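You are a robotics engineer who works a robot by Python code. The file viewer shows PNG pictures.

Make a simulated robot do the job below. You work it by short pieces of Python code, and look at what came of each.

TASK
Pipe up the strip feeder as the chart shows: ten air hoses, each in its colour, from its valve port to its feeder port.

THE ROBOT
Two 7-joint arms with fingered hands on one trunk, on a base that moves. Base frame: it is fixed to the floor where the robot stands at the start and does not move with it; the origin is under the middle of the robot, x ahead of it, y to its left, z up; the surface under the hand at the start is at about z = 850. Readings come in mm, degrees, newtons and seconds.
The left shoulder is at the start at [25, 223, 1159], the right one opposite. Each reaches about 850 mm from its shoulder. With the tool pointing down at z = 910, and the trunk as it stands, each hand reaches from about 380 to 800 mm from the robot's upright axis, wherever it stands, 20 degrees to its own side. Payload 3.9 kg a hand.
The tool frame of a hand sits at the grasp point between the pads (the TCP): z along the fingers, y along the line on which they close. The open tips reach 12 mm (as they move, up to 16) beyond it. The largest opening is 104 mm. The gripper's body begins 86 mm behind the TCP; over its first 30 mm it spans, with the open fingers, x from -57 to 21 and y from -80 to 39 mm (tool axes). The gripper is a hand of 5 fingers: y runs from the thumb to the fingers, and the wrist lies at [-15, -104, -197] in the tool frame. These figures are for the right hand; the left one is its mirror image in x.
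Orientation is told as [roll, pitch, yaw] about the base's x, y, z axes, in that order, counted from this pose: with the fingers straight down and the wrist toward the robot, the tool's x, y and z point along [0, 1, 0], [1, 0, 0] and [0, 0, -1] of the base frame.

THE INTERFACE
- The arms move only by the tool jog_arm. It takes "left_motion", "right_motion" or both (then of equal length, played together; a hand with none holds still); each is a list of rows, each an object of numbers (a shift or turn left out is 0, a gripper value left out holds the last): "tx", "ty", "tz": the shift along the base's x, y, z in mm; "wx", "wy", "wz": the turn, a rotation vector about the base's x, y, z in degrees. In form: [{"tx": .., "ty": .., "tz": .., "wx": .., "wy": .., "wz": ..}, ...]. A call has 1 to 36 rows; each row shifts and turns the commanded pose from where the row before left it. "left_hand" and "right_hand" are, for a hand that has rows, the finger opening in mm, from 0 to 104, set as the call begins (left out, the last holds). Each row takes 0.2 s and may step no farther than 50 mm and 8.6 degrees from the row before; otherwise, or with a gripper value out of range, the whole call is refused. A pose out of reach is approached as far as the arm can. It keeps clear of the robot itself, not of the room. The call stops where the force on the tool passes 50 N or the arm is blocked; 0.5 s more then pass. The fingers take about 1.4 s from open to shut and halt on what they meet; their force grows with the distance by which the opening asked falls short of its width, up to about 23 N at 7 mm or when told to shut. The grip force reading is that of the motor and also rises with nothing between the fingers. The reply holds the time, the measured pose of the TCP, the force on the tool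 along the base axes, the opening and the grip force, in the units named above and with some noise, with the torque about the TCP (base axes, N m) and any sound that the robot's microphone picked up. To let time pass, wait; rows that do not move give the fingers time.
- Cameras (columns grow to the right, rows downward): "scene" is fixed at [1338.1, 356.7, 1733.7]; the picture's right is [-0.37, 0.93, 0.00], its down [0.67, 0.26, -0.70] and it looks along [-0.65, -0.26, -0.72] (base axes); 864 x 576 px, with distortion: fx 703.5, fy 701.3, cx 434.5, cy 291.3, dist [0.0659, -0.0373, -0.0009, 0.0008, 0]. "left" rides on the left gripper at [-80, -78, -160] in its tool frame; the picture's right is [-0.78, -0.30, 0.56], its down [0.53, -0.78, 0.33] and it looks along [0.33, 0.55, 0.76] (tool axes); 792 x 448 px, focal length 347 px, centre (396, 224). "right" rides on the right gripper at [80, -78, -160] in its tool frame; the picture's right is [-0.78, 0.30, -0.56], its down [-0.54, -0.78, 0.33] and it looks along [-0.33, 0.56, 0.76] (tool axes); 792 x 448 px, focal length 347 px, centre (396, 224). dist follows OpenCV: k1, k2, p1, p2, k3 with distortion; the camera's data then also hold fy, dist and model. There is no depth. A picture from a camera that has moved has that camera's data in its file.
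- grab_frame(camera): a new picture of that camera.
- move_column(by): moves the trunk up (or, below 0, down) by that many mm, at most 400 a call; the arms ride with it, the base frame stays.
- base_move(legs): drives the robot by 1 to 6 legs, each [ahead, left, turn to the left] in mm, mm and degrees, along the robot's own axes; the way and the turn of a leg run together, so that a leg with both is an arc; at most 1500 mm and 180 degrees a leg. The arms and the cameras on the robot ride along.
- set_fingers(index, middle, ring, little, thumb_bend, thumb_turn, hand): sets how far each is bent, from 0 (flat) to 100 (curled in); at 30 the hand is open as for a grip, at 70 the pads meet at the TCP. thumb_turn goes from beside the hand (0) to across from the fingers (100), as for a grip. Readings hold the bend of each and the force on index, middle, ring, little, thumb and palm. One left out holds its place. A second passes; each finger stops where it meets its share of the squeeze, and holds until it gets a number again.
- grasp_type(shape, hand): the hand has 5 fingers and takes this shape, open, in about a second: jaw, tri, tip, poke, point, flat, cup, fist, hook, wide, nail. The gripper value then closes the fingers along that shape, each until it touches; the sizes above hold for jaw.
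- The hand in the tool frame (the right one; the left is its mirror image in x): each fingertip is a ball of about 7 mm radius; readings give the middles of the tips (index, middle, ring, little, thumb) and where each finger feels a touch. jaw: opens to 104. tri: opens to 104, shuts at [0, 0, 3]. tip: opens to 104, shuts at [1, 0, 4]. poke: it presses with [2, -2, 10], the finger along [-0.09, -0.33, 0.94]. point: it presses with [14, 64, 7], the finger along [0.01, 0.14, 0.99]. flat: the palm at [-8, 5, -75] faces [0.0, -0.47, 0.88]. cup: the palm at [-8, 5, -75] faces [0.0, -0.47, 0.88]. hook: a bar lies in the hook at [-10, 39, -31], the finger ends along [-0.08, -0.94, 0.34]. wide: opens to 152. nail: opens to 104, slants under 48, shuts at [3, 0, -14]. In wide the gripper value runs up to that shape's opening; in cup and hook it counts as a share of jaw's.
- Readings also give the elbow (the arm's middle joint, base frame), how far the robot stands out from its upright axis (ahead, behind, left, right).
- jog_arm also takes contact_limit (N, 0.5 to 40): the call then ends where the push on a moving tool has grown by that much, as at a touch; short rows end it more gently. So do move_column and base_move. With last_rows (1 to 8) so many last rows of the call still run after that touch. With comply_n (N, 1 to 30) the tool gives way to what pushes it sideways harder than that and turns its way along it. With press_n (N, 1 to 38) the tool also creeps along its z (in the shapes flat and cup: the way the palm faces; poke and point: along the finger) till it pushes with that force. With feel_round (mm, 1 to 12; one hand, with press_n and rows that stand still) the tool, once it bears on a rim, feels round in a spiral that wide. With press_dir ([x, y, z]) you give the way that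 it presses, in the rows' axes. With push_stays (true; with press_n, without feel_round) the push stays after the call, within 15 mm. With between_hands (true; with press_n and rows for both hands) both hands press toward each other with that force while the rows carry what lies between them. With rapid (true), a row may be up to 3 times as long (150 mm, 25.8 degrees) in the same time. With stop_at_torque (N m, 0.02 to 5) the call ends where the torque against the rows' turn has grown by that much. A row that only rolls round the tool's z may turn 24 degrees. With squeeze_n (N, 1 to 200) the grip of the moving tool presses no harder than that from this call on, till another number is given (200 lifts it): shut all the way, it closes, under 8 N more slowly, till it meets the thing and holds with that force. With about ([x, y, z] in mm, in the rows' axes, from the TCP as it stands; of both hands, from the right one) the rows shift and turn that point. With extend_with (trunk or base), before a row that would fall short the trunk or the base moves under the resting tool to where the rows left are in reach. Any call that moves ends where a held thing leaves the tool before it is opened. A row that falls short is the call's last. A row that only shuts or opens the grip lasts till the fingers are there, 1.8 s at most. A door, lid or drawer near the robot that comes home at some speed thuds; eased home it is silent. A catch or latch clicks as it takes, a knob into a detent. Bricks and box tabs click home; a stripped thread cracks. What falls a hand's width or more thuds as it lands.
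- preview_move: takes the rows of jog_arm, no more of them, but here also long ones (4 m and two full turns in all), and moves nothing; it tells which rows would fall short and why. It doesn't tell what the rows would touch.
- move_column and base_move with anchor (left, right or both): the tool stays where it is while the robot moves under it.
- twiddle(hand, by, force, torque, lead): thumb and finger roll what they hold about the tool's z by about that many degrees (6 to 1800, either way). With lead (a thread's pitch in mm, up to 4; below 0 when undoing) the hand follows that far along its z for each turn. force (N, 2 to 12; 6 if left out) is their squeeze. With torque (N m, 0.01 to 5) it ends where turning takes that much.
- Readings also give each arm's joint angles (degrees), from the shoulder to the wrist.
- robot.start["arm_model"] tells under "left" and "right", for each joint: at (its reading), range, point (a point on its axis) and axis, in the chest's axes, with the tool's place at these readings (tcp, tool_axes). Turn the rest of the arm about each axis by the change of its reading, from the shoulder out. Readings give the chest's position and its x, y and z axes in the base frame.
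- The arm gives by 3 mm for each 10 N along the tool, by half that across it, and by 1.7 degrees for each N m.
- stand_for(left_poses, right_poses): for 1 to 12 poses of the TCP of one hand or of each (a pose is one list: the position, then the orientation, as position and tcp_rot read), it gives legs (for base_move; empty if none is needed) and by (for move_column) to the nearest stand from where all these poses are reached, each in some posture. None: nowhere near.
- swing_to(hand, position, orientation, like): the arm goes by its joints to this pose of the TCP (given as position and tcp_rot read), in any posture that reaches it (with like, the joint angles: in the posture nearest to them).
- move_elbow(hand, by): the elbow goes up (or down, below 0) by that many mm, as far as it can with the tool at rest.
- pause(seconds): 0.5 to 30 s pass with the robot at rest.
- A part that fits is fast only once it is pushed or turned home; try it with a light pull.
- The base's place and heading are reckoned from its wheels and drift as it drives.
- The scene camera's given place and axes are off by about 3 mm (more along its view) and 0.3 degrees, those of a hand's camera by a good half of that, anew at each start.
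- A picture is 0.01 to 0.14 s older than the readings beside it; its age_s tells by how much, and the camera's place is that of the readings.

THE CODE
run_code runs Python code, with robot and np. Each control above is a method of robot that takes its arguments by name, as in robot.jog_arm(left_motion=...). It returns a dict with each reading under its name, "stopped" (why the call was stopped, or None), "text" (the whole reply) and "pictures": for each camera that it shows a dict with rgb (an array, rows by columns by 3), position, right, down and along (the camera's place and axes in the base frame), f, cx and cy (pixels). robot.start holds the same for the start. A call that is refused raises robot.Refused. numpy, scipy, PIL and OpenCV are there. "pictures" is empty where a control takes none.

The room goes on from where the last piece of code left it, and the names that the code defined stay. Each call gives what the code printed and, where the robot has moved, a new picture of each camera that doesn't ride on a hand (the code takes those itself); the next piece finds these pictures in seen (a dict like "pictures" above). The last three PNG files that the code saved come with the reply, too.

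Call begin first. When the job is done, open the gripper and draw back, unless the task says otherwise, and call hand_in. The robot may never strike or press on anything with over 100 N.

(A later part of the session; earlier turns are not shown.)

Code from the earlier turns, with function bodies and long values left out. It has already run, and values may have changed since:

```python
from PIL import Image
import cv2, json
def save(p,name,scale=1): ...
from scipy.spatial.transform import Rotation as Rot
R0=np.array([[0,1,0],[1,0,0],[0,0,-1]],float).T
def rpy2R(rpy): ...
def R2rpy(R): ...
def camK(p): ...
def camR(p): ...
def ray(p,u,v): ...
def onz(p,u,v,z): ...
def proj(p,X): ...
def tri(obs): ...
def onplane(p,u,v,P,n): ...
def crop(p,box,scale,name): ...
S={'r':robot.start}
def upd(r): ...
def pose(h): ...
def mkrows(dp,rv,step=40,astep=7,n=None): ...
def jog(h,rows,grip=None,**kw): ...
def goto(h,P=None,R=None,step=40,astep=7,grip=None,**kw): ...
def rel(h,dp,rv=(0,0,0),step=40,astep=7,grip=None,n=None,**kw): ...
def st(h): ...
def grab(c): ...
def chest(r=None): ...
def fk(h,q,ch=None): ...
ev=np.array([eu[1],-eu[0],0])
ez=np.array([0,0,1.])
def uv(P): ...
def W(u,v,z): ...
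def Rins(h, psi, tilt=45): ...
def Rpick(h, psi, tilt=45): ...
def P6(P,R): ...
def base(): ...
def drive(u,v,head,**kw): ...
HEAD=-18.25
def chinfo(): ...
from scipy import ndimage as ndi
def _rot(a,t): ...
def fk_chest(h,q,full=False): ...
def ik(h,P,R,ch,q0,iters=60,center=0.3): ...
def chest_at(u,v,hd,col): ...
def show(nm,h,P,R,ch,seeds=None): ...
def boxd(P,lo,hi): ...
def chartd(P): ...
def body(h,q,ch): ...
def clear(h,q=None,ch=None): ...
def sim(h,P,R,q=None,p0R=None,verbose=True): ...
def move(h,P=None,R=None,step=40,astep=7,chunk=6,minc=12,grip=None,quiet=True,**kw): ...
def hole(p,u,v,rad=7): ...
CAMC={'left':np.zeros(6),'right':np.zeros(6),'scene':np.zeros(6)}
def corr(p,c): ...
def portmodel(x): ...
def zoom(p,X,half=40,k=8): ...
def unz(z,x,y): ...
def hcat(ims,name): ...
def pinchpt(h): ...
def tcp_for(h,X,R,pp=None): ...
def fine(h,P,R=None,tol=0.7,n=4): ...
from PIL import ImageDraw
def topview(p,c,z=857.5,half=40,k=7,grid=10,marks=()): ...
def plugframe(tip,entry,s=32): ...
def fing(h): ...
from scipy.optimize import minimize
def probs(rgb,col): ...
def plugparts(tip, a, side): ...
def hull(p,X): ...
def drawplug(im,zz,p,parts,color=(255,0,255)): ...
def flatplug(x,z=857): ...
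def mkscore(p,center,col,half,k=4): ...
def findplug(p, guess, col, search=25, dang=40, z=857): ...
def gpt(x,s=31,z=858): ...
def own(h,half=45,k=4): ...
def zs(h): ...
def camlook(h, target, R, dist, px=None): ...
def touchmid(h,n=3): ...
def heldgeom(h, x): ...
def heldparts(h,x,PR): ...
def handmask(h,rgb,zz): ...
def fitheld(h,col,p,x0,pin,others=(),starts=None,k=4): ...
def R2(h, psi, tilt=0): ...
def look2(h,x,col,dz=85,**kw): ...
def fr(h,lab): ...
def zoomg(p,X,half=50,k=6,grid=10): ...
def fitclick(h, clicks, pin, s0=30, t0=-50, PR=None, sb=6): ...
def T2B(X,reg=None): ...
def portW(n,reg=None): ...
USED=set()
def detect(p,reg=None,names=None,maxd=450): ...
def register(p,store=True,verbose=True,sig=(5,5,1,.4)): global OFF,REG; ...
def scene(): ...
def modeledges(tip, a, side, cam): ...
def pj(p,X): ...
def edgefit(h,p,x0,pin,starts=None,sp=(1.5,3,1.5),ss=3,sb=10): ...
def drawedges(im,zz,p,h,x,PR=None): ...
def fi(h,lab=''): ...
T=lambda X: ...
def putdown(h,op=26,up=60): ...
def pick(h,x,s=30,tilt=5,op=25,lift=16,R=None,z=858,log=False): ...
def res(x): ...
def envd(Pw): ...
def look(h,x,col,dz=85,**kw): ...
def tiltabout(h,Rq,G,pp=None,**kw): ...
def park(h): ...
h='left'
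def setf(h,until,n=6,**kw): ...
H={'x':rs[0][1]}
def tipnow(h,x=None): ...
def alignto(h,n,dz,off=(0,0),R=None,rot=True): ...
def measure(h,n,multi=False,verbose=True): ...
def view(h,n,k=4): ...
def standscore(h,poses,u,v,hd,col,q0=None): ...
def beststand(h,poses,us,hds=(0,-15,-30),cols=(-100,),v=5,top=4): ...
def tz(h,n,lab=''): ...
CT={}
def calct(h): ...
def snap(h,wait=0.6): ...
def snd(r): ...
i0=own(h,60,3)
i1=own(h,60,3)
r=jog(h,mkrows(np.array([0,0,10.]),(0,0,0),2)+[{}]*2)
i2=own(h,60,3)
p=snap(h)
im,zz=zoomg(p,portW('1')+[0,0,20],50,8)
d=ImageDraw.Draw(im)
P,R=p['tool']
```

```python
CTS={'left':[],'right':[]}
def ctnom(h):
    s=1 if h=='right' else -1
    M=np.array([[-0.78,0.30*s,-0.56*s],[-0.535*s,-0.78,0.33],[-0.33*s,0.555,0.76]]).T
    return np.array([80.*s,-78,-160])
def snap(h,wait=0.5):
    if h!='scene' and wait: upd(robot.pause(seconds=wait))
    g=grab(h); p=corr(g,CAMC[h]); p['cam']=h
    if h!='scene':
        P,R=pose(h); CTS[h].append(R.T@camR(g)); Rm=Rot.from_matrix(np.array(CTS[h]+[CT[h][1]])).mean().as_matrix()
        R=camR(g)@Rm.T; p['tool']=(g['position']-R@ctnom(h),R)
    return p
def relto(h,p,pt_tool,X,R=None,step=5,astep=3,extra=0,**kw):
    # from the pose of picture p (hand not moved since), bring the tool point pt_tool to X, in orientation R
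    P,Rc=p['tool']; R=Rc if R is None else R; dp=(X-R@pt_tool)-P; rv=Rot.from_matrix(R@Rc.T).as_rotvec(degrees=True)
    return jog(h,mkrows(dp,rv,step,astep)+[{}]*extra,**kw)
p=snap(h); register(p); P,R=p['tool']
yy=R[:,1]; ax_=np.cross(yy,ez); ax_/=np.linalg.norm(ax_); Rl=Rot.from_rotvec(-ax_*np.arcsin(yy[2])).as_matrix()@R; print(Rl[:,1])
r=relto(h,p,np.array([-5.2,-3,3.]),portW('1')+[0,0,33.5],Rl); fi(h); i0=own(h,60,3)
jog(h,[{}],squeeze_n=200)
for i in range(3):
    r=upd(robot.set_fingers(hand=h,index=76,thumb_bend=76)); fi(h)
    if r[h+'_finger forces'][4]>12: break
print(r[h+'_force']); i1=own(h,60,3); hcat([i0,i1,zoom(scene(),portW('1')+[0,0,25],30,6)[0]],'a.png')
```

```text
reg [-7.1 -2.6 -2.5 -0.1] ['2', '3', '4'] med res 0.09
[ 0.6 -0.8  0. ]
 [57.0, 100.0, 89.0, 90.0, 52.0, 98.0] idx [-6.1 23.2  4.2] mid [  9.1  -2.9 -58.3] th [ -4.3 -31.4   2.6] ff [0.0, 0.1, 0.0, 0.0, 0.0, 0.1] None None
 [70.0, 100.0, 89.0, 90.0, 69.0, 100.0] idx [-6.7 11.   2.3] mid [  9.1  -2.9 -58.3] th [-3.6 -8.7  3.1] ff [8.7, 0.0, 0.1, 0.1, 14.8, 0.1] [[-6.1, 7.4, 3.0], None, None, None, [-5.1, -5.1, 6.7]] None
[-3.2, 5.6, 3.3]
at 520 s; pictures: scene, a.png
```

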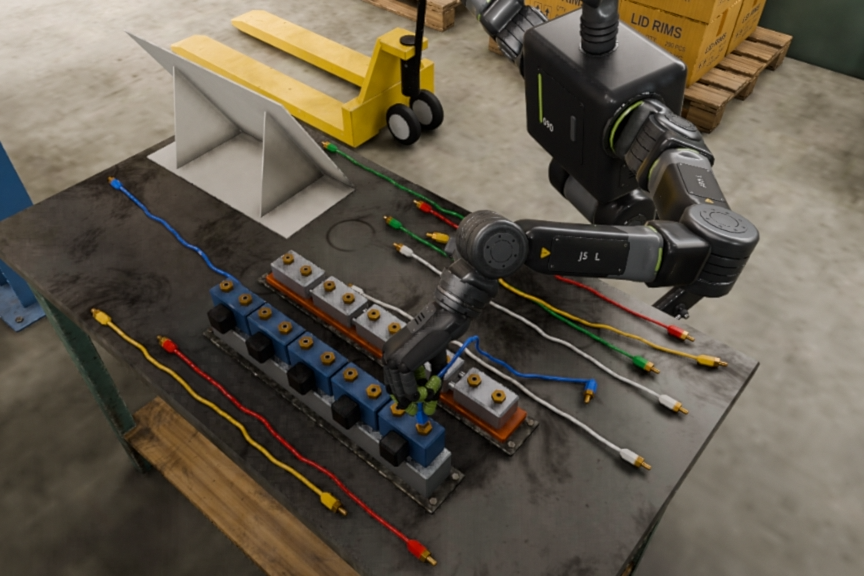

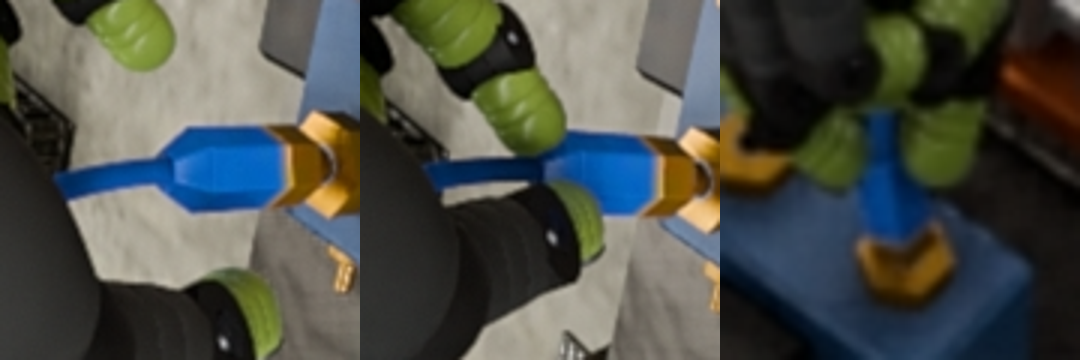

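```python
P,R=pose(h); r=jog(h,mkrows(-R[:,1]*1.5,(0,0,0))+[{}]*2); print(r[h+'_mean force'],r[h+'_finger forces'])
io=[]
for i in range(8):
    r=jog(h,mkrows((0,0,-2),(0,0,0),1)+[{}]*3); print(i,uv(r[h+'_position']),'F',r[h+'_mean force'],r[h+'_finger forces'],r.get(h+'_touch'),snd(r))
    if i%2: io.append(own(h,60,3))
    if r['stopped'] or r[h+'_mean force'][2]>24 or snd(r): break
io.append(own(h,60,3)); hcat(io,'a.png'); print(r['text'][-400:])
```

```text
[-0.95, 3.77, 4.09] [9.4, 0.0, 0.0, 0.0, 13.6, 0.0]
0 [ 422.1  780.3 1011.8] F [-1.29, 3.58, 6.6] [9.9, 0.0, 0.0, 0.0, 15.0, 0.0] [[-7.0, 6.6, 2.9], None, None, None, [-6.4, -4.6, 6.0]] []
1 [ 421.9  780.1 1011.6] F [-1.3, 4.19, 9.4] [10.3, 0.0, 0.0, 0.1, 16.5, 0.0] [[-6.7, 6.7, 3.0], None, None, None, [-4.7, -5.4, 5.4]] []
2 [ 421.8  780.3 1011.4] F [-2.11, 4.28, 11.97] [10.9, 0.0, 0.0, 0.0, 17.9, 0.1] [[-7.6, 6.7, 2.9], None, None, None, [-5.1, -4.6, 6.6]] []
3 [ 422.7  781.6 1011.8] F [-1.15, 4.16, 13.61] [11.5, 0.0, 0.0, 0.0, 18.1, 0.1] [[-7.4, 6.9, 2.5], None, None, None, [-5.1, -4.8, 5.4]] []
4 [ 422.6  779.  1010.6] F [-0.44, 3.58, 16.17] [12.1, 0.0, 0.0, 0.0, 19.9, 0.0] [[-6.4, 7.4, 3.4], None, None, None, [-6.2, -5.2, 6.4]] []
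5 [ 422.6  778.7 1010.5] F [-1.91, 4.28, 18.48] [12.3, 0.1, 0.1, 0.0, 21.4, 0.0] [[-7.3, 6.5, 3.4], None, None, None, [-5.8, -5.2, 5.7]] []
6 [ 423.   777.6 1011.1] F [-1.71, 4.54, 21.1] [13.6, 0.0, 0.0, 0.0, 22.4, 0.0] [[-7.1, 6.9, 3.1], None, None, None, [-6.4, -5.1, 5.5]] []
7 [ 422.7  777.8 1010.6] F [-2.09, 6.44, 24.17] [14.2, 0.1, 0.0, 0.1, 24.1, 0.0] [[-7.3, 6.9, 3.1], None, None, None, [-6.6, -5.4, 5.1]] []
5, -76.9, 100.5, -77.4, 112.4, -134.0]
right_elbow: [-126.2, -259.2, 1205.3]
left joints allow a turn about the tool's z of: [60.0, -140.0]
trunk travel left (down, up): [-179.0, 213.0]
robot x, y, heading: [77.9, 220.7, -42.9]
stands out: [664.0, 425.0, 564.0, 563.0]
chest position: [87.8, 210.6, 1061.0]
chest axes: [[0.7252, -0.6702, -0.1581], [0.6788, 0.7343, 0.0014], [0.1152, -0.1083, 0.9874]]
at 532 s; pictures: scene, a.png
```

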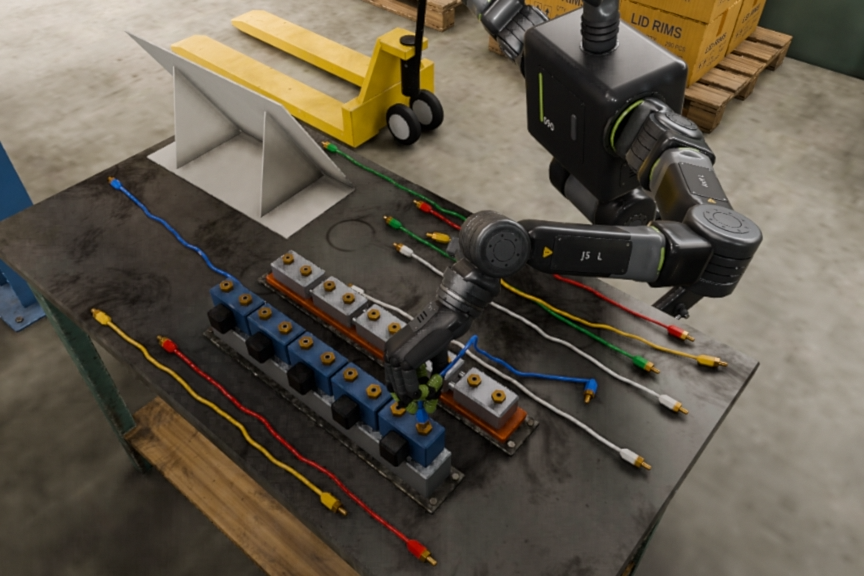

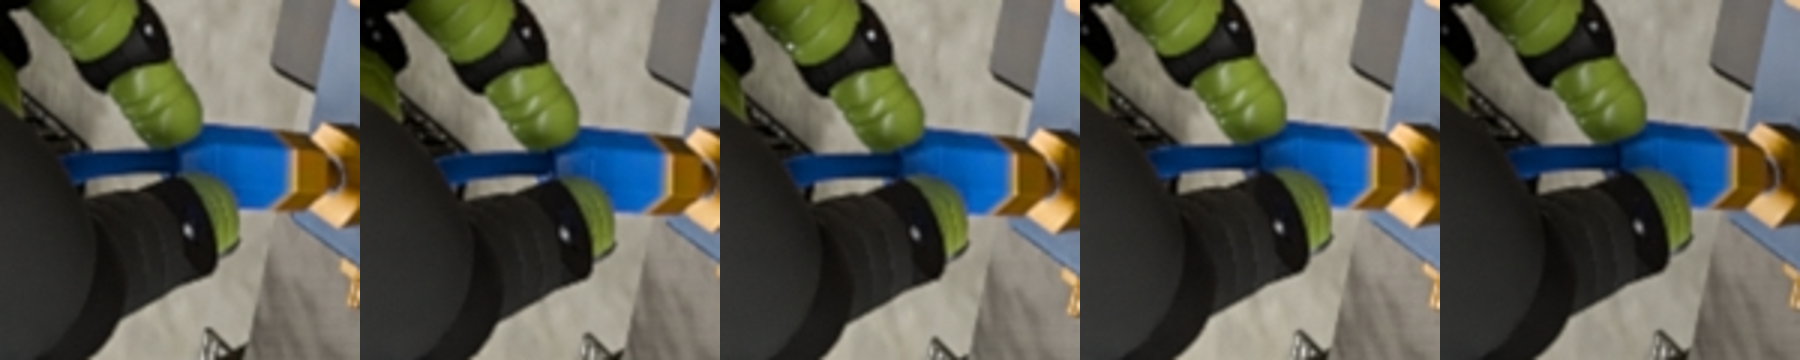

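```python
io=[]
for i in range(6):
    F=np.array(r[h+'_mean force']); d=np.r_[np.clip(F[:2]*0.35,-2,2),0]
    r=jog(h,mkrows(d,(0,0,0),n=1)+[{}]*4); print(i,d,uv(r[h+'_position']),'F',r[h+'_mean force'],r[h+'_finger forces'],snd(r))
    if i%2: io.append(own(h,70,3))
    if r['stopped'] or snd(r): break
io.append(own(h,70,3)); hcat(io,'a.png')
```

```text
0 [-0.7  2.   0. ] [ 423.3  777.2 1010.7] F [-1.07, 3.58, 22.9] [15.0, 0.0, 0.1, 0.0, 20.8, 0.1] []
1 [-0.4  1.3  0. ] [ 422.4  777.4 1010.2] F [-0.41, 2.33, 22.21] [15.6, 0.0, 0.0, 0.1, 19.8, 0.0] []
2 [-0.1  0.8  0. ] [ 422.8  777.2 1010.1] F [0.17, 2.03, 22.22] [16.2, 0.0, 0.0, 0.1, 19.4, 0.0] []
3 [0.1 0.7 0. ] [ 424.3  778.3 1010.3] F [0.68, 1.66, 22.47] [16.8, 0.1, 0.1, 0.0, 18.8, 0.0] []
4 [0.2 0.6 0. ] [ 424.4  778.3 1010.2] F [0.47, 1.31, 21.97] [17.0, 0.1, 0.0, 0.0, 18.7, 0.0] []
5 [0.2 0.5 0. ] [ 426.4  778.2 1004.9] F [-0.1, 2.56, 16.77] [13.1, 0.0, 0.1, 0.1, 17.7, 0.0] ['heard: snap']
at 541 s; pictures: scene, a.png
```

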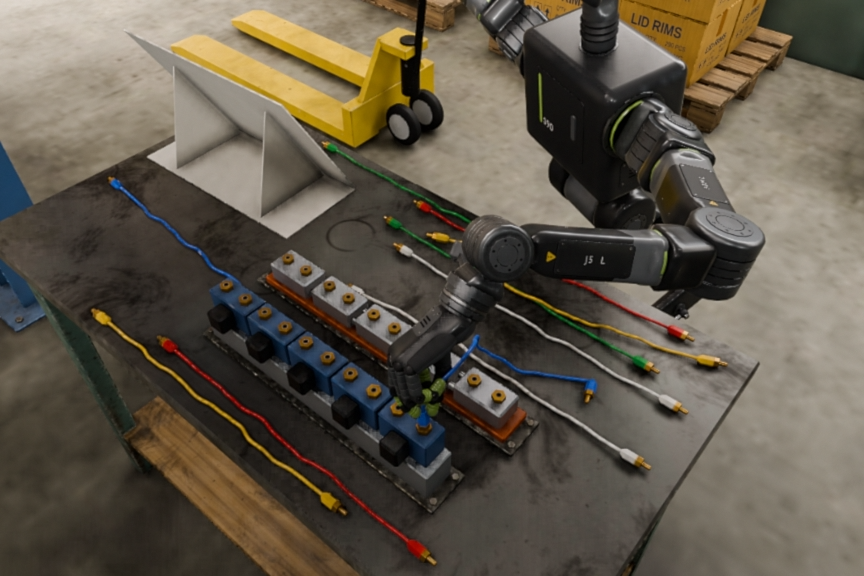

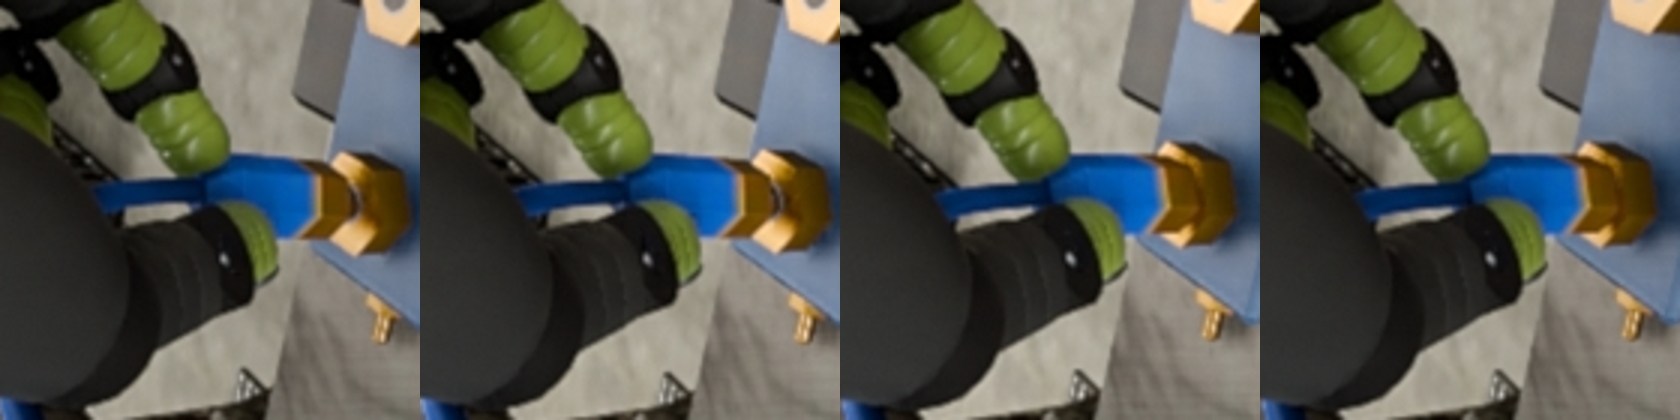

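```python
def mF(h,n=3): return np.array(jog(h,[{}]*n)[h+'_mean force'])
r=jog(h,mkrows((0,-2,11),(0,0,0),3)+[{}]*3); print(r[h+'_mean force'])
r=upd(robot.set_fingers(hand=h,index=60,thumb_bend=58,thumb_turn=98)); fi(h)
p=snap(h); register(p); r=relto(h,p,np.array([-5.2,1,3.]),portW('1')+[0,0,19])
r=upd(robot.set_fingers(hand=h,index=76,thumb_bend=76)); fi(h); print(mF(h)); i0=own(h,70,3)
for i in range(3):
    r=jog(h,mkrows((0,0,2.5),(0,0,0),n=1)+[{}]*3); print('pull',r[h+'_mean force'],uv(r[h+'_position']),snd(r))
    if r[h+'_mean force'][2]<-4: break
i1=own(h,70,3)
r=jog(h,mkrows((0,0,-4),(0,0,0),n=1)+[{}]*2)
r=upd(robot.set_fingers(hand=h,index=55,thumb_bend=50,thumb_turn=98)); 
r=rel(h,(0,0,18),step=6)
setf(h,lambda f:f[2][1]>20,ring=50,little=50); fr(h,'open'); i2=own(h,70,3)
hcat([i0,i1,i2,zoom(scene(),portW('1')+[0,0,40],35,6)[0]],'a.png')
```

```text
[-1.84, 3.48, 2.88]
 [60.0, 100.0, 89.0, 90.0, 56.0, 99.0] idx [-6.4 19.4  4.1] mid [  8.6  -1.7 -58.5] th [ -3.1 -25.4   3. ] ff [0.0, 0.1, 0.1, 0.0, 0.0, 0.1] None None
reg [-8.  -2.5 -0.5 -0.2] ['2', '3', '4'] med res 0.09
 [67.0, 100.0, 90.0, 90.0, 69.0, 100.0] idx [-7.9 12.8  2.5] mid [  9.2  -2.1 -58. ] th [-2.  -9.9  3.5] ff [12.0, 0.1, 0.0, 0.0, 16.3, 0.1] [[-6.2, 9.1, 2.3], None, None, None, [-1.8, -5.7, 3.2]] None
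[-1.6  4.   1.6]
pull [-2.27, 3.33, -0.56] [425.2 778.8 994.8] []
pull [-1.74, 4.09, -3.68] [425.3 779.  995.2] []
pull [-1.55, 2.75, -6.09] [426.3 778.8 995.3] []
open [55.0, 100.0, 50.0, 59.0, 55.0, 99.0] mid [  9.   -2.1 -59.3] ring [27.5 33.7  0.5] lit [ 41.2  25.9 -14.1] ff [0.1, 0.1, 0.2, 0.0, 0.0, 0.1] None None
at 557 s; pictures: scene, a.png
```

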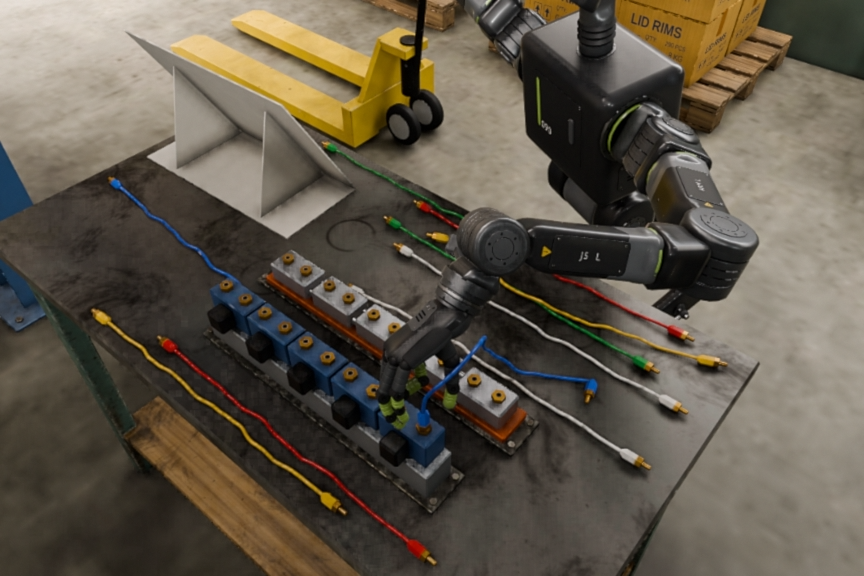

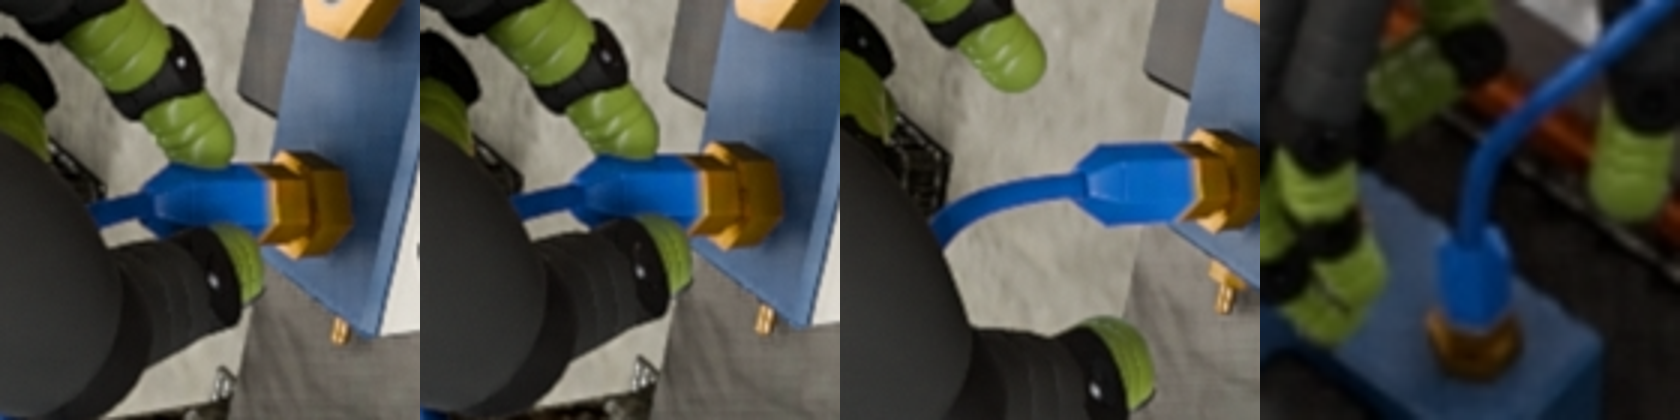

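```python
P,R=pose(h); a=R[:,2].copy(); a[2]=0; a/=np.linalg.norm(a)
r=rel(h,-a*55+[0,0,12],step=8,contact_limit=4); r=rel(h,-a*20+[0,0,70],step=10,contact_limit=4)
p=snap(h); q=scene(); hcat([Image.fromarray(p['rgb']),zoom(q,W(470,660,950),112,2)[0]],'a.png')
```

```text
at 564 s; pictures: scene, a.png
```

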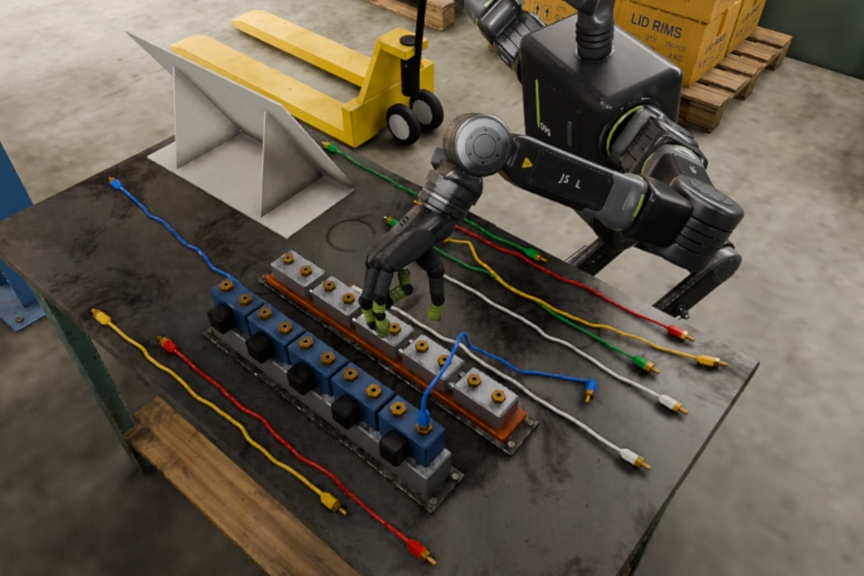

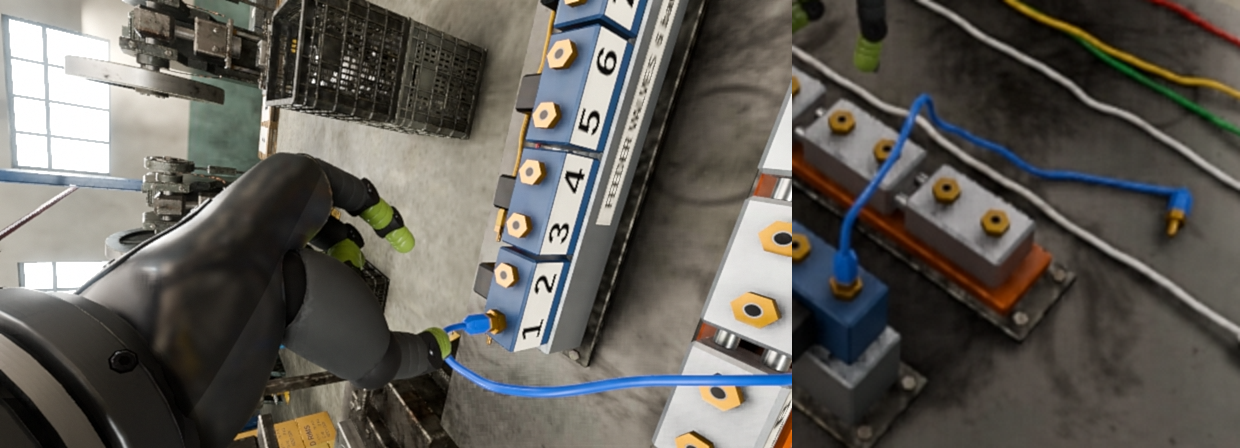

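```python
def sx(h): return 1 if h=='left' else -1
def rayw(h):
    w=np.array([80.*sx(h),78,152.]); return w/np.linalg.norm(w)
def edgefit(h,p,x0,pin,starts=None,ss=3,sb=15,quick=False):
    P,R=p['tool']; x0_,y0_=(300 if h=='left' else 272),170; rgb=p['rgb'][y0_:y0_+220,x0_:x0_+220]; lab=cv2.cvtColor((rgb/255.).astype(np.float32)**0.7,cv2.COLOR_RGB2LAB)
    hm=handmask(h,np.array(Image.fromarray(rgb).resize((440,440))),(x0_,y0_,2))[::2,::2]; care=cv2.GaussianBlur((~ndi.binary_dilation(hm,iterations=2)).astype(np.float32),(0,0),1); wv=rayw(h)
    def grads(sig):
        b=cv2.GaussianBlur(lab,(0,0),sig); return np.dstack([cv2.Sobel(b,cv2.CV_32F,1,0)/8*sig,cv2.Sobel(b,cv2.CV_32F,0,1)/8*sig,care])
    def cost(x,Gm):
        tip,a,side=heldgeom(h,x); X,T,w=modeledges(P+R@tip,R@a,R@side,p['position']); U=pj(p,X); D=pj(p,X+T)-U; D/=np.linalg.norm(D,axis=1)[:,None]+1e-9; U=U-[x0_,y0_]
        u=np.clip(U[:,0],0,218); v=np.clip(U[:,1],0,218); i=u.astype(int); j=v.astype(int); fu=(u-i)[:,None]; fv=(v-j)[:,None]
        g=Gm[j,i]*(1-fu)*(1-fv)+Gm[j,i+1]*fu*(1-fv)+Gm[j+1,i]*(1-fu)*fv+Gm[j+1,i+1]*fu*fv
        gn=np.linalg.norm(-g[:,:3]*D[:,1:]+g[:,3:6]*D[:,:1],axis=1); gt=np.linalg.norm(g[:,:3]*D[:,:1]+g[:,3:6]*D[:,1:],axis=1)
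        f=np.sqrt(np.minimum(gn,9))*(gn/(gn+gt+0.3)); c=g[:,6]; d=x[:3]-pin; da=d@wv; dl=d@a
        return -(w*(c*f+(1-c)*0.8)).sum()/w.sum()*100+0.5*((da/0.5)**2+(dl/0.5)**2+(d@d)/2.0**2+((x[3]-x0[3])/ss)**2+((x[5]-8)/sb)**2)
    G3,G2,G1=grads(3.0),grads(1.8),grads(0.9); res=[]
    def opt(x,Gm,sc,n): 
        o=minimize(cost,x,args=(Gm,),method='Nelder-Mead',options=dict(initial_simplex=x+np.r_[np.zeros((1,7)),np.diag([1,1,1,1.5,6,4,15])*sc],maxfev=n,xatol=.05,fatol=.05,adaptive=True)); return o.fun,o.x
    if starts is None:
        c=[np.r_[pin+[0,dy,0],x0[3]+ds,t,b,ro] for dy in (0,2) for ds in (-3,0,3) for t in range(-70,-10,7) for b in (-4,3,10,17,24) for ro in (10,40)]
        c.sort(key=lambda x:cost(x,G3)); starts=c[:6]
    for s0 in starts:
        f,x=opt(np.array(s0,float),G2,1,220); x[6]=min((x[6]+d for d in range(0,60,10)),key=lambda r:cost(np.r_[x[:6],r],G1))
        f,x=opt(x,G1,.6,260); res.append((f,x))
    res.sort(key=lambda r:r[0]); res[0]=opt(res[0][1],G1,.4,260); res[0][1][6]%=60; return res
def measure(h,n,fresh=False,verbose=True,s0=28):
    if fresh or 'pin' not in H:
        H['pin']=touchmid(h,3)[0]
    p=snap(h); register(p,verbose=verbose)
    if fresh: rs=edgefit(h,p,[0,0,0,s0],H['pin'])
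    else: rs=edgefit(h,p,H['x'],H['pin'],starts=[H['x']])
    H['x']=rs[0][1]; H['p']=p; P,R=p['tool']; tip,a,_=heldgeom(h,H['x']); e=uv(P+R@tip-portW(n)); au=np.degrees(uv(R@a)[:2])
    if verbose: print('pin',H['pin'],'held',H['x'],'score %.0f'%-rs[0][0],'tip-port',e,'lean',au)
    return e,au,-rs[0][0]
def alignto(h,n,dz,off=(0,0),R=None,rot=True,lim=None):
    p=H['p']; P,Rc=p['tool']; tip,a,_=heldgeom(h,H['x']); R=Rc if R is None else R
    if rot: R=Rot.align_vectors([[0,0,-1]],[R@a])[0].as_matrix()@R
    X=portW(n)+W(off[0],off[1],dz); q_,e,w=sim(h,X-R@tip,R,verbose=False)
    if e>4 or w[0]<5: raise RuntimeError('align: err %.0f %s q %s'%(e,w,np.round(q_)))
    r=relto(h,p,tip,X,R,step=8,astep=3,**({'contact_limit':lim} if lim else {}))
def view(h,n,k=4):
    p=H['p']; im,zz=zoom(p,(415,275) if h=='left' else (376,275),55,k); drawedges(im,zz,p,h,H['x']); d=ImageDraw.Draw(im)
    u=(proj(p,portW(n))[0]-np.array(zz[:2])+.5)*k; d.ellipse([u[0]-2,u[1]-2,u[0]+2,u[1]+2],outline=(0,255,255))
    q=scene(); i2,z2=zoom(q,portW(n)+[0,0,15],27,2*k); i2=Image.fromarray((255*(np.array(i2)/255.)**0.7).astype(np.uint8)); drawedges(i2,z2,q,h,H['x'],p['tool'])
    u=(proj(q,portW(n))[0]-np.array(z2[:2])+.5)*2*k; ImageDraw.Draw(i2).ellipse([u[0]-2,u[1]-2,u[0]+2,u[1]+2],outline=(0,255,255)); return [im,i2]
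def fine(h,P,R=None,tol=2.2,n=1):
    p0,Rc=pose(h); dp=np.array(P)-p0; rv=np.zeros(3) if R is None else Rot.from_matrix(R@Rc.T).as_rotvec(degrees=True)
    if np.linalg.norm(dp)>25: raise RuntimeError('fine: too far')
    if np.linalg.norm(dp)>tol or np.linalg.norm(rv)>1:
        r=jog(h,mkrows(dp,rv,10,3)+[{}])
        if r['stopped']: raise RuntimeError(r['stopped'])
def scoop(h,lift=24,back=15,ring=86):
    jog(h,[{}]*2,grip=0,squeeze_n=200); P,R=pose(h); y=R[:,1].copy(); y[2]=0; y/=np.linalg.norm(y); Rv=np.array([np.cross(y,-ez),y,-ez]).T
    move(h,P+[0,0,lift]+Rv[:,0]*sx(h)*back,Rv,step=10)
    setf(h,lambda f:f[2][1]>14,ring=50,little=50)
    setf(h,lambda f:f[2][2]>-5,n=3,ring=62,little=62)
    setf(h,lambda f:f[2][1]<-4,n=3,ring=77,little=77)
    jog(h,[{}]*4,squeeze_n=13)
    setf(h,lambda f:f[2][2]<-30,n=6,ring=ring,little=ring+1); upd(robot.pause(seconds=1)); r=S['r']; print('scooped',r[h+'_finger forces'],r.get(h+'_touch'))
    return r[h+'_finger forces'][4]>3
def stage2(h,n,depth=7.5,fmax=32):
    jog(h,[{}],squeeze_n=200)
    upd(robot.set_fingers(hand=h,thumb_bend=52,thumb_turn=97))
    rel(h,(0,0,11),step=3)
    setf(h,lambda f:f[0][1]>19,n=3,index=58)
    p=snap(h); register(p,verbose=False); P,R=p['tool']; yy=R[:,1]; ax_=np.cross(yy,ez); ax_/=np.linalg.norm(ax_); Rl=Rot.from_rotvec(-ax_*np.arcsin(yy[2])).as_matrix()@R
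    relto(h,p,np.array([-5.2*sx(h),1,3.]),portW(n)+[0,0,42-depth],Rl,step=4)
    H['p2']=snap(h); return zoom(H['p2'],portW(n)+[0,0,20],55,4)[0]
def push(h,n,fmax=31):
    F0=mF(h)
    for i in range(3):
        r=upd(robot.set_fingers(hand=h,index=76,thumb_bend=76))
        if r[h+'_finger forces'][4]>9 and r[h+'_finger forces'][0]>4: break
    ft=np.array(r[h+'_fingertips']); print('closed',ft[0],ft[4],r[h+'_finger forces'])
    if not(r[h+'_finger forces'][4]>4 and r[h+'_finger forces'][0]>2): print('no hold'); return False
    F=mF(h,4)-F0; z0=S['r'][h+'_position'][2]; log=[]; ok=False; down=0
    for i in range(26):
        lat=np.linalg.norm(F[:2]); dz=0 if (F[2]>fmax or (lat>2.5 and F[2]>12)) else (3.5 if F[2]<16 else 2.0); down+=dz
        r=jog(h,mkrows(np.r_[np.clip(F[:2]*0.45,-2,2),-dz],(0,0,0),n=1)+[{}]*4); F=np.array(r[h+'_mean force'])-F0; log.append('%.0f/%.0f'%(F[2],np.linalg.norm(F[:2])))
        if snd(r): print(snd(r)); ok=True; break
        if r['stopped'] or r[h+'_position'][2]<z0-13: break
    print('push',' '.join(log),'dz %.1f'%(S['r'][h+'_position'][2]-z0),ok)
    for i in range(3):
        if F[2]<3: break
        r=jog(h,mkrows(np.r_[np.clip(F[:2]*0.3,-2,2),min(12,F[2]*0.6)],(0,0,0),3)+[{}]*3); F=np.array(r[h+'_mean force'])-F0
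    upd(robot.set_fingers(hand=h,index=57,thumb_bend=54,thumb_turn=98))
    if ok: USED.add(n)
    return ok
def release(h,n,back=55,up=75):
    rel(h,(0,0,5),step=3); setf(h,lambda f:f[2][1]>18,ring=55,little=55)
    p=snap(h); im=zoom(p,portW(n)+[0,0,15],55,4)[0]
    P,R=pose(h); a=R[:,2].copy(); a[2]=0; a/=np.linalg.norm(a)
    r=rel(h,-a*back+[0,0,15],step=8,contact_limit=4)
    if not r['stopped']: r=rel(h,-a*10+[0,0,up],step=10,contact_limit=4)
    return im
upd(robot.grasp_type(shape='nail',hand=h)); jog(h,[{}]*2,grip=26)
move(h,W(450,560,1150),Rpick(h,50,0)); drive(300,0,HEAD); move(h,W(560,560,1010),Rpick(h,60,0)); p=snap(h); register(p,sig=(20,20,1,1.5))
x,sc,im0=findplug(p,(520,537,-5),'blue',search=30); print(x,sc); hcat([im0,topview(p,(500,510),857,(110,70),3,20)],'a.png')
```

```text
base u,v [302.5   2.2] head -18.5
reg [-8.1 -1.6 -0.4 -0.6] ['2', 'A', 'B'] med res 0.08
[530.6 537.6  17.5] 675.7835869142027
at 575 s; pictures: scene, a.png
```

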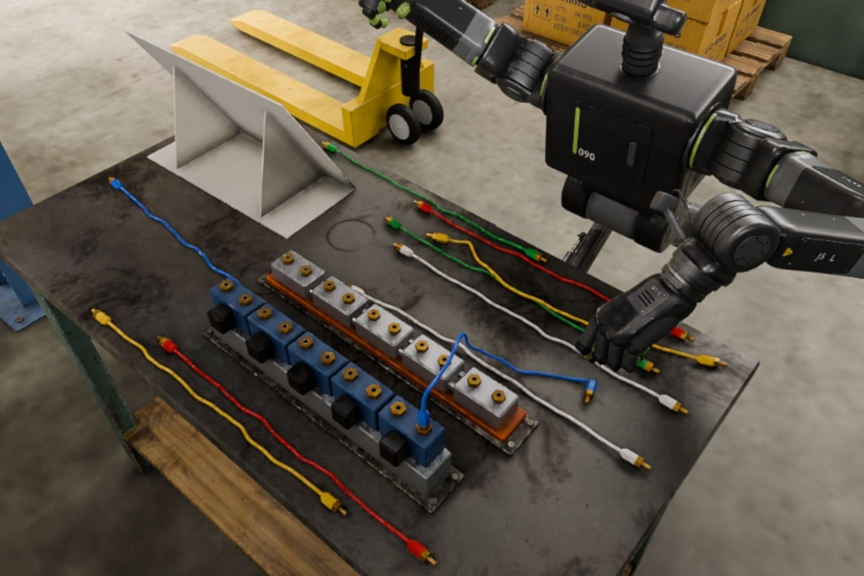

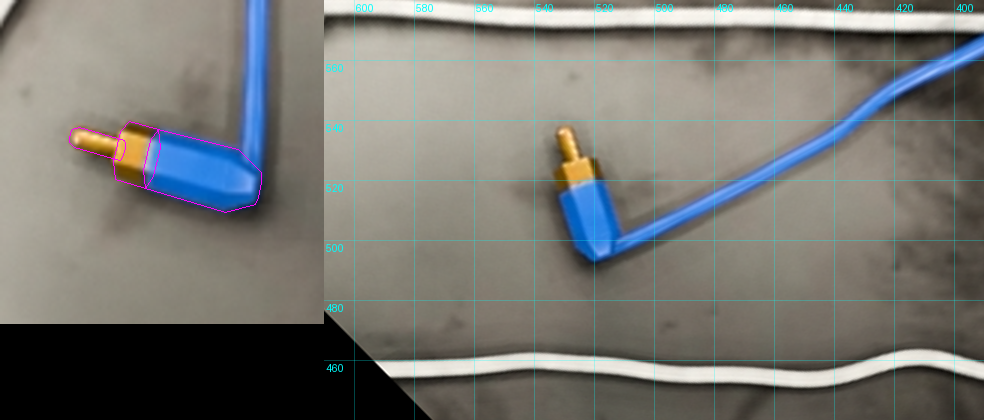

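```python
Rq=Rpick(h,x[2],5); q_,e,w=sim(h,gpt(x)+[0,0,40],Rq); assert e<5 and w[0]>15
move(h,gpt(x)+[0,0,70],Rq)
ok=pick(h,x,s=28,R=Rq,lift=14); print(ok); io=[own(h,70,3)]
if ok:
    for Pp,th in ((W(560,512,872),60),(W(600,515,872),100),(W(620,515,872),125)):
        Rq=Rpick(h,th,5); Pw=tcp_for(h,Pp,Rq); q_,e,w=sim(h,Pw,Rq)
        if e>5: break
        move(h,Pw,Rq,step=10,astep=6); io.append(own(h,70,3))
    hcat(io,'a.png')
```

```text
sim err 0 marg 42 (112, 'palm', 'table') [ 98.  61. -79. 102. 107. -66. -35.]
  idx [ -2.5  10.6 -14.1] mid [  8.3  -2.4 -59.2] thumb [ -3.4 -12.9 -14.7] touch [[-1.5, 6.2, -10.9], None, None, None, [-1.5, -7.4, -11.7]] ff [20.1, 0.0, 0.0, 0.0, 21.8, 0.1] w 8.1 F [-0.2, -0.2, -1.3] pos [521.4 514.1 854.8]
True
sim err 0 marg 29 (70, 'palm', 'table') [ 98.  68. -86. 115.  74. -58.  19.]
sim err 0 marg 26 (72, 'palm', 'table') [ 99.  66. -88. 118.  55. -79.  64.]
sim err 0 marg 22 (72, 'palm', 'table') [106.  61. -95. 116.  55. -93.  88.]
at 594 s; pictures: scene, a.png
```

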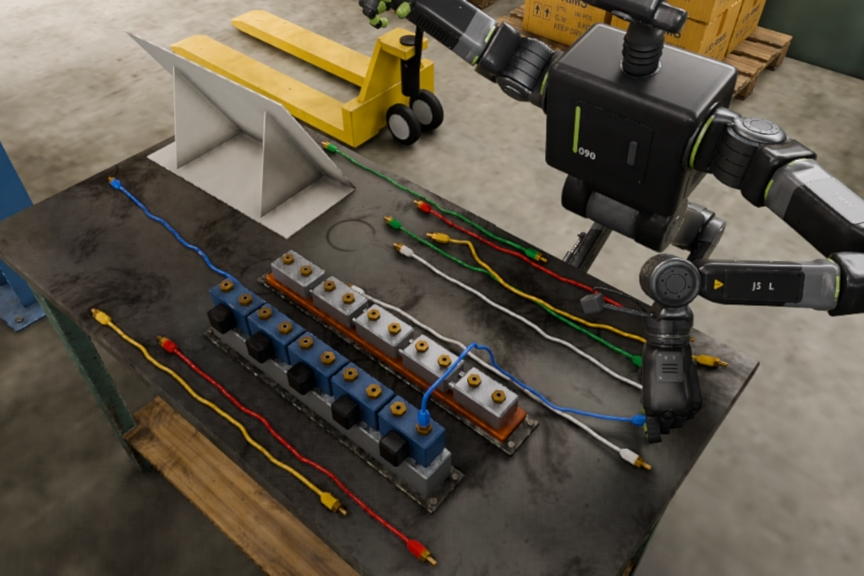

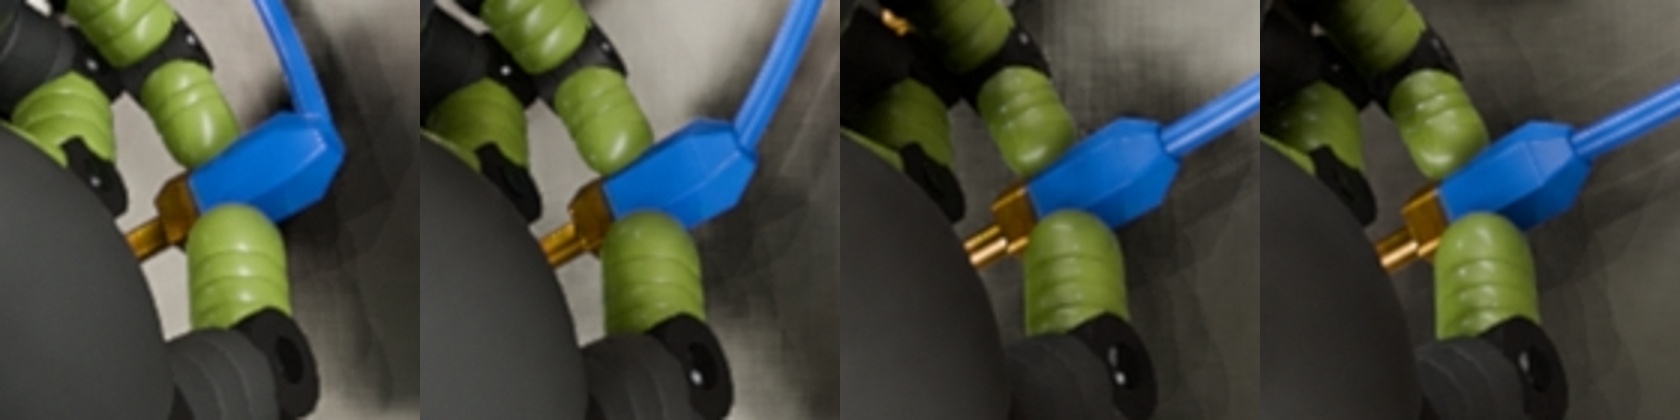

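```python
putdown(h,up=90); 
PARK={'right':lambda:(-290,370,1230),'left':lambda:(270,360,1200)}
def bframe():
    b=base(); Rb=Rot.from_euler('z',b[2],degrees=True).as_matrix(); return np.r_[b[:2],0],Rb
def park(h):
    o,Rb=bframe(); l,f,z=PARK[h](); Pp=o+Rb@np.array([f,l,z]); Rp=Rb@R0
    P,R=pose(h)
    if P[2]<1130:
        q_,e,w=sim(h,P+[0,0,1130-P[2]],R,verbose=False)
        if e<5: move(h,P+[0,0,1130-P[2]],R)
        else: move(h,P+[0,0,1130-P[2]]-ev*80,R)
    q_,e,w=sim(h,Pp,Rp,verbose=False)
    if w[0]<15 or e>10: raise RuntimeError('park unsafe %s %s'%(w,e))
    move(h,Pp,Rp)
park('left'); h='right'
G=W(620,515,858); beststand(h,[(G,R2(h,125,5))],(450,500,550),(0,15,30))
beststand(h,[(portW('F')+[0,0,25],Rpick(h,-50,35))],(300,350,400,450,500,550),(0,15,30))
```

```text
STOPPED: stopped in row 5 (left hand): the force on the tool changed by as much as was asked; the commanded pose now lies on the row's line, as far along as the tool got
(np.float64(35.0), 450, 15, -100, array([ 111.,   16., -102.,   99., -118.,   68., -110.]))
(np.float64(35.0), 500, 15, -100, array([ 110.,   24., -101.,  107., -120.,   69., -111.]))
(np.float64(35.0), 550, 0, -100, array([ 110.,   14., -101.,  100., -116.,   62., -120.]))
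(np.float64(30.8), 450, 30, -100, array([ 110.,   36., -101.,  113., -122.,   76., -103.]))
(np.float64(22.5), 300, 15, -100, array([ 122.,   49., -108.,  108., -124.,   71., -150.]))
(np.float64(21.1), 300, 0, -100, array([ 123.,   25., -112.,   93., -118.,   60., -151.]))
(np.float64(16.9), 350, 0, -100, array([ 124.,   33., -112.,   97., -119.,   58., -155.]))
(np.float64(16.3), 350, 15, -100, array([ 121.,   57., -106.,  111., -125.,   70., -156.]))
at 603 s; pictures: scene
```

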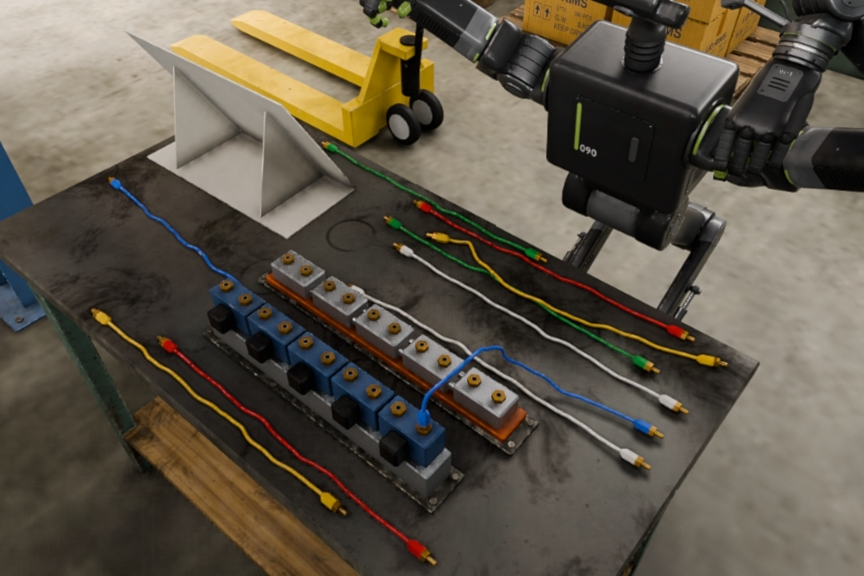

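```python
drive(480,0,HEAD+10); print(clear('left'),clear('right'))
move(h,W(450,450,1180),Rpick(h,-70,0)); move(h,W(600,520,1060),Rpick(h,-60,0)); p=snap(h); register(p,sig=(20,20,1,1.5))
x,sc,im0=findplug(p,(643,499,125),'blue',search=30); print(x,sc)
x,sc,im1=look2(h,x,'blue',search=10,dang=10); print(x,sc)
assert sc>550
ok=pick(h,x,s=30,lift=12); print(ok); io=[im1,own(h,60,3)]
if ok: ok=scoop(h,back=0); io.append(own(h,60,3))
hcat(io,'a.png')
```

```text
base u,v [476.5  -2.9] head -8.7
(189, 'palm', 'press') (226, 'upper', 'table')
register: only ['B']
[648.  513.6  92.8] 558.7916497695996
sim err 0 marg 34 (150, 'palm', 'feeder') [ 121.   12. -100.   92. -107.   81.  -91.]
[646.  513.3  93.5] 730.1414631019619
  idx [  2.6   8.6 -13.8] mid [ -7.1  -1.9 -58.9] thumb [  2.8 -13.2 -15.1] touch [[2.0, 4.8, -12.6], None, None, None, [2.6, -9.2, -13.1]] ff [20.2, 0.0, 0.1, 0.1, 20.9, 0.1] w 6.7 F [-0.5, -0.5, 0.0] pos [610.6 515.3 855.1]
True
scooped [13.8, 0.0, 0.1, 0.0, 14.8, 0.0] [[9.1, 3.9, -9.4], None, None, None, [3.9, -9.9, -9.9]]
at 636 s; pictures: scene, a.png
```

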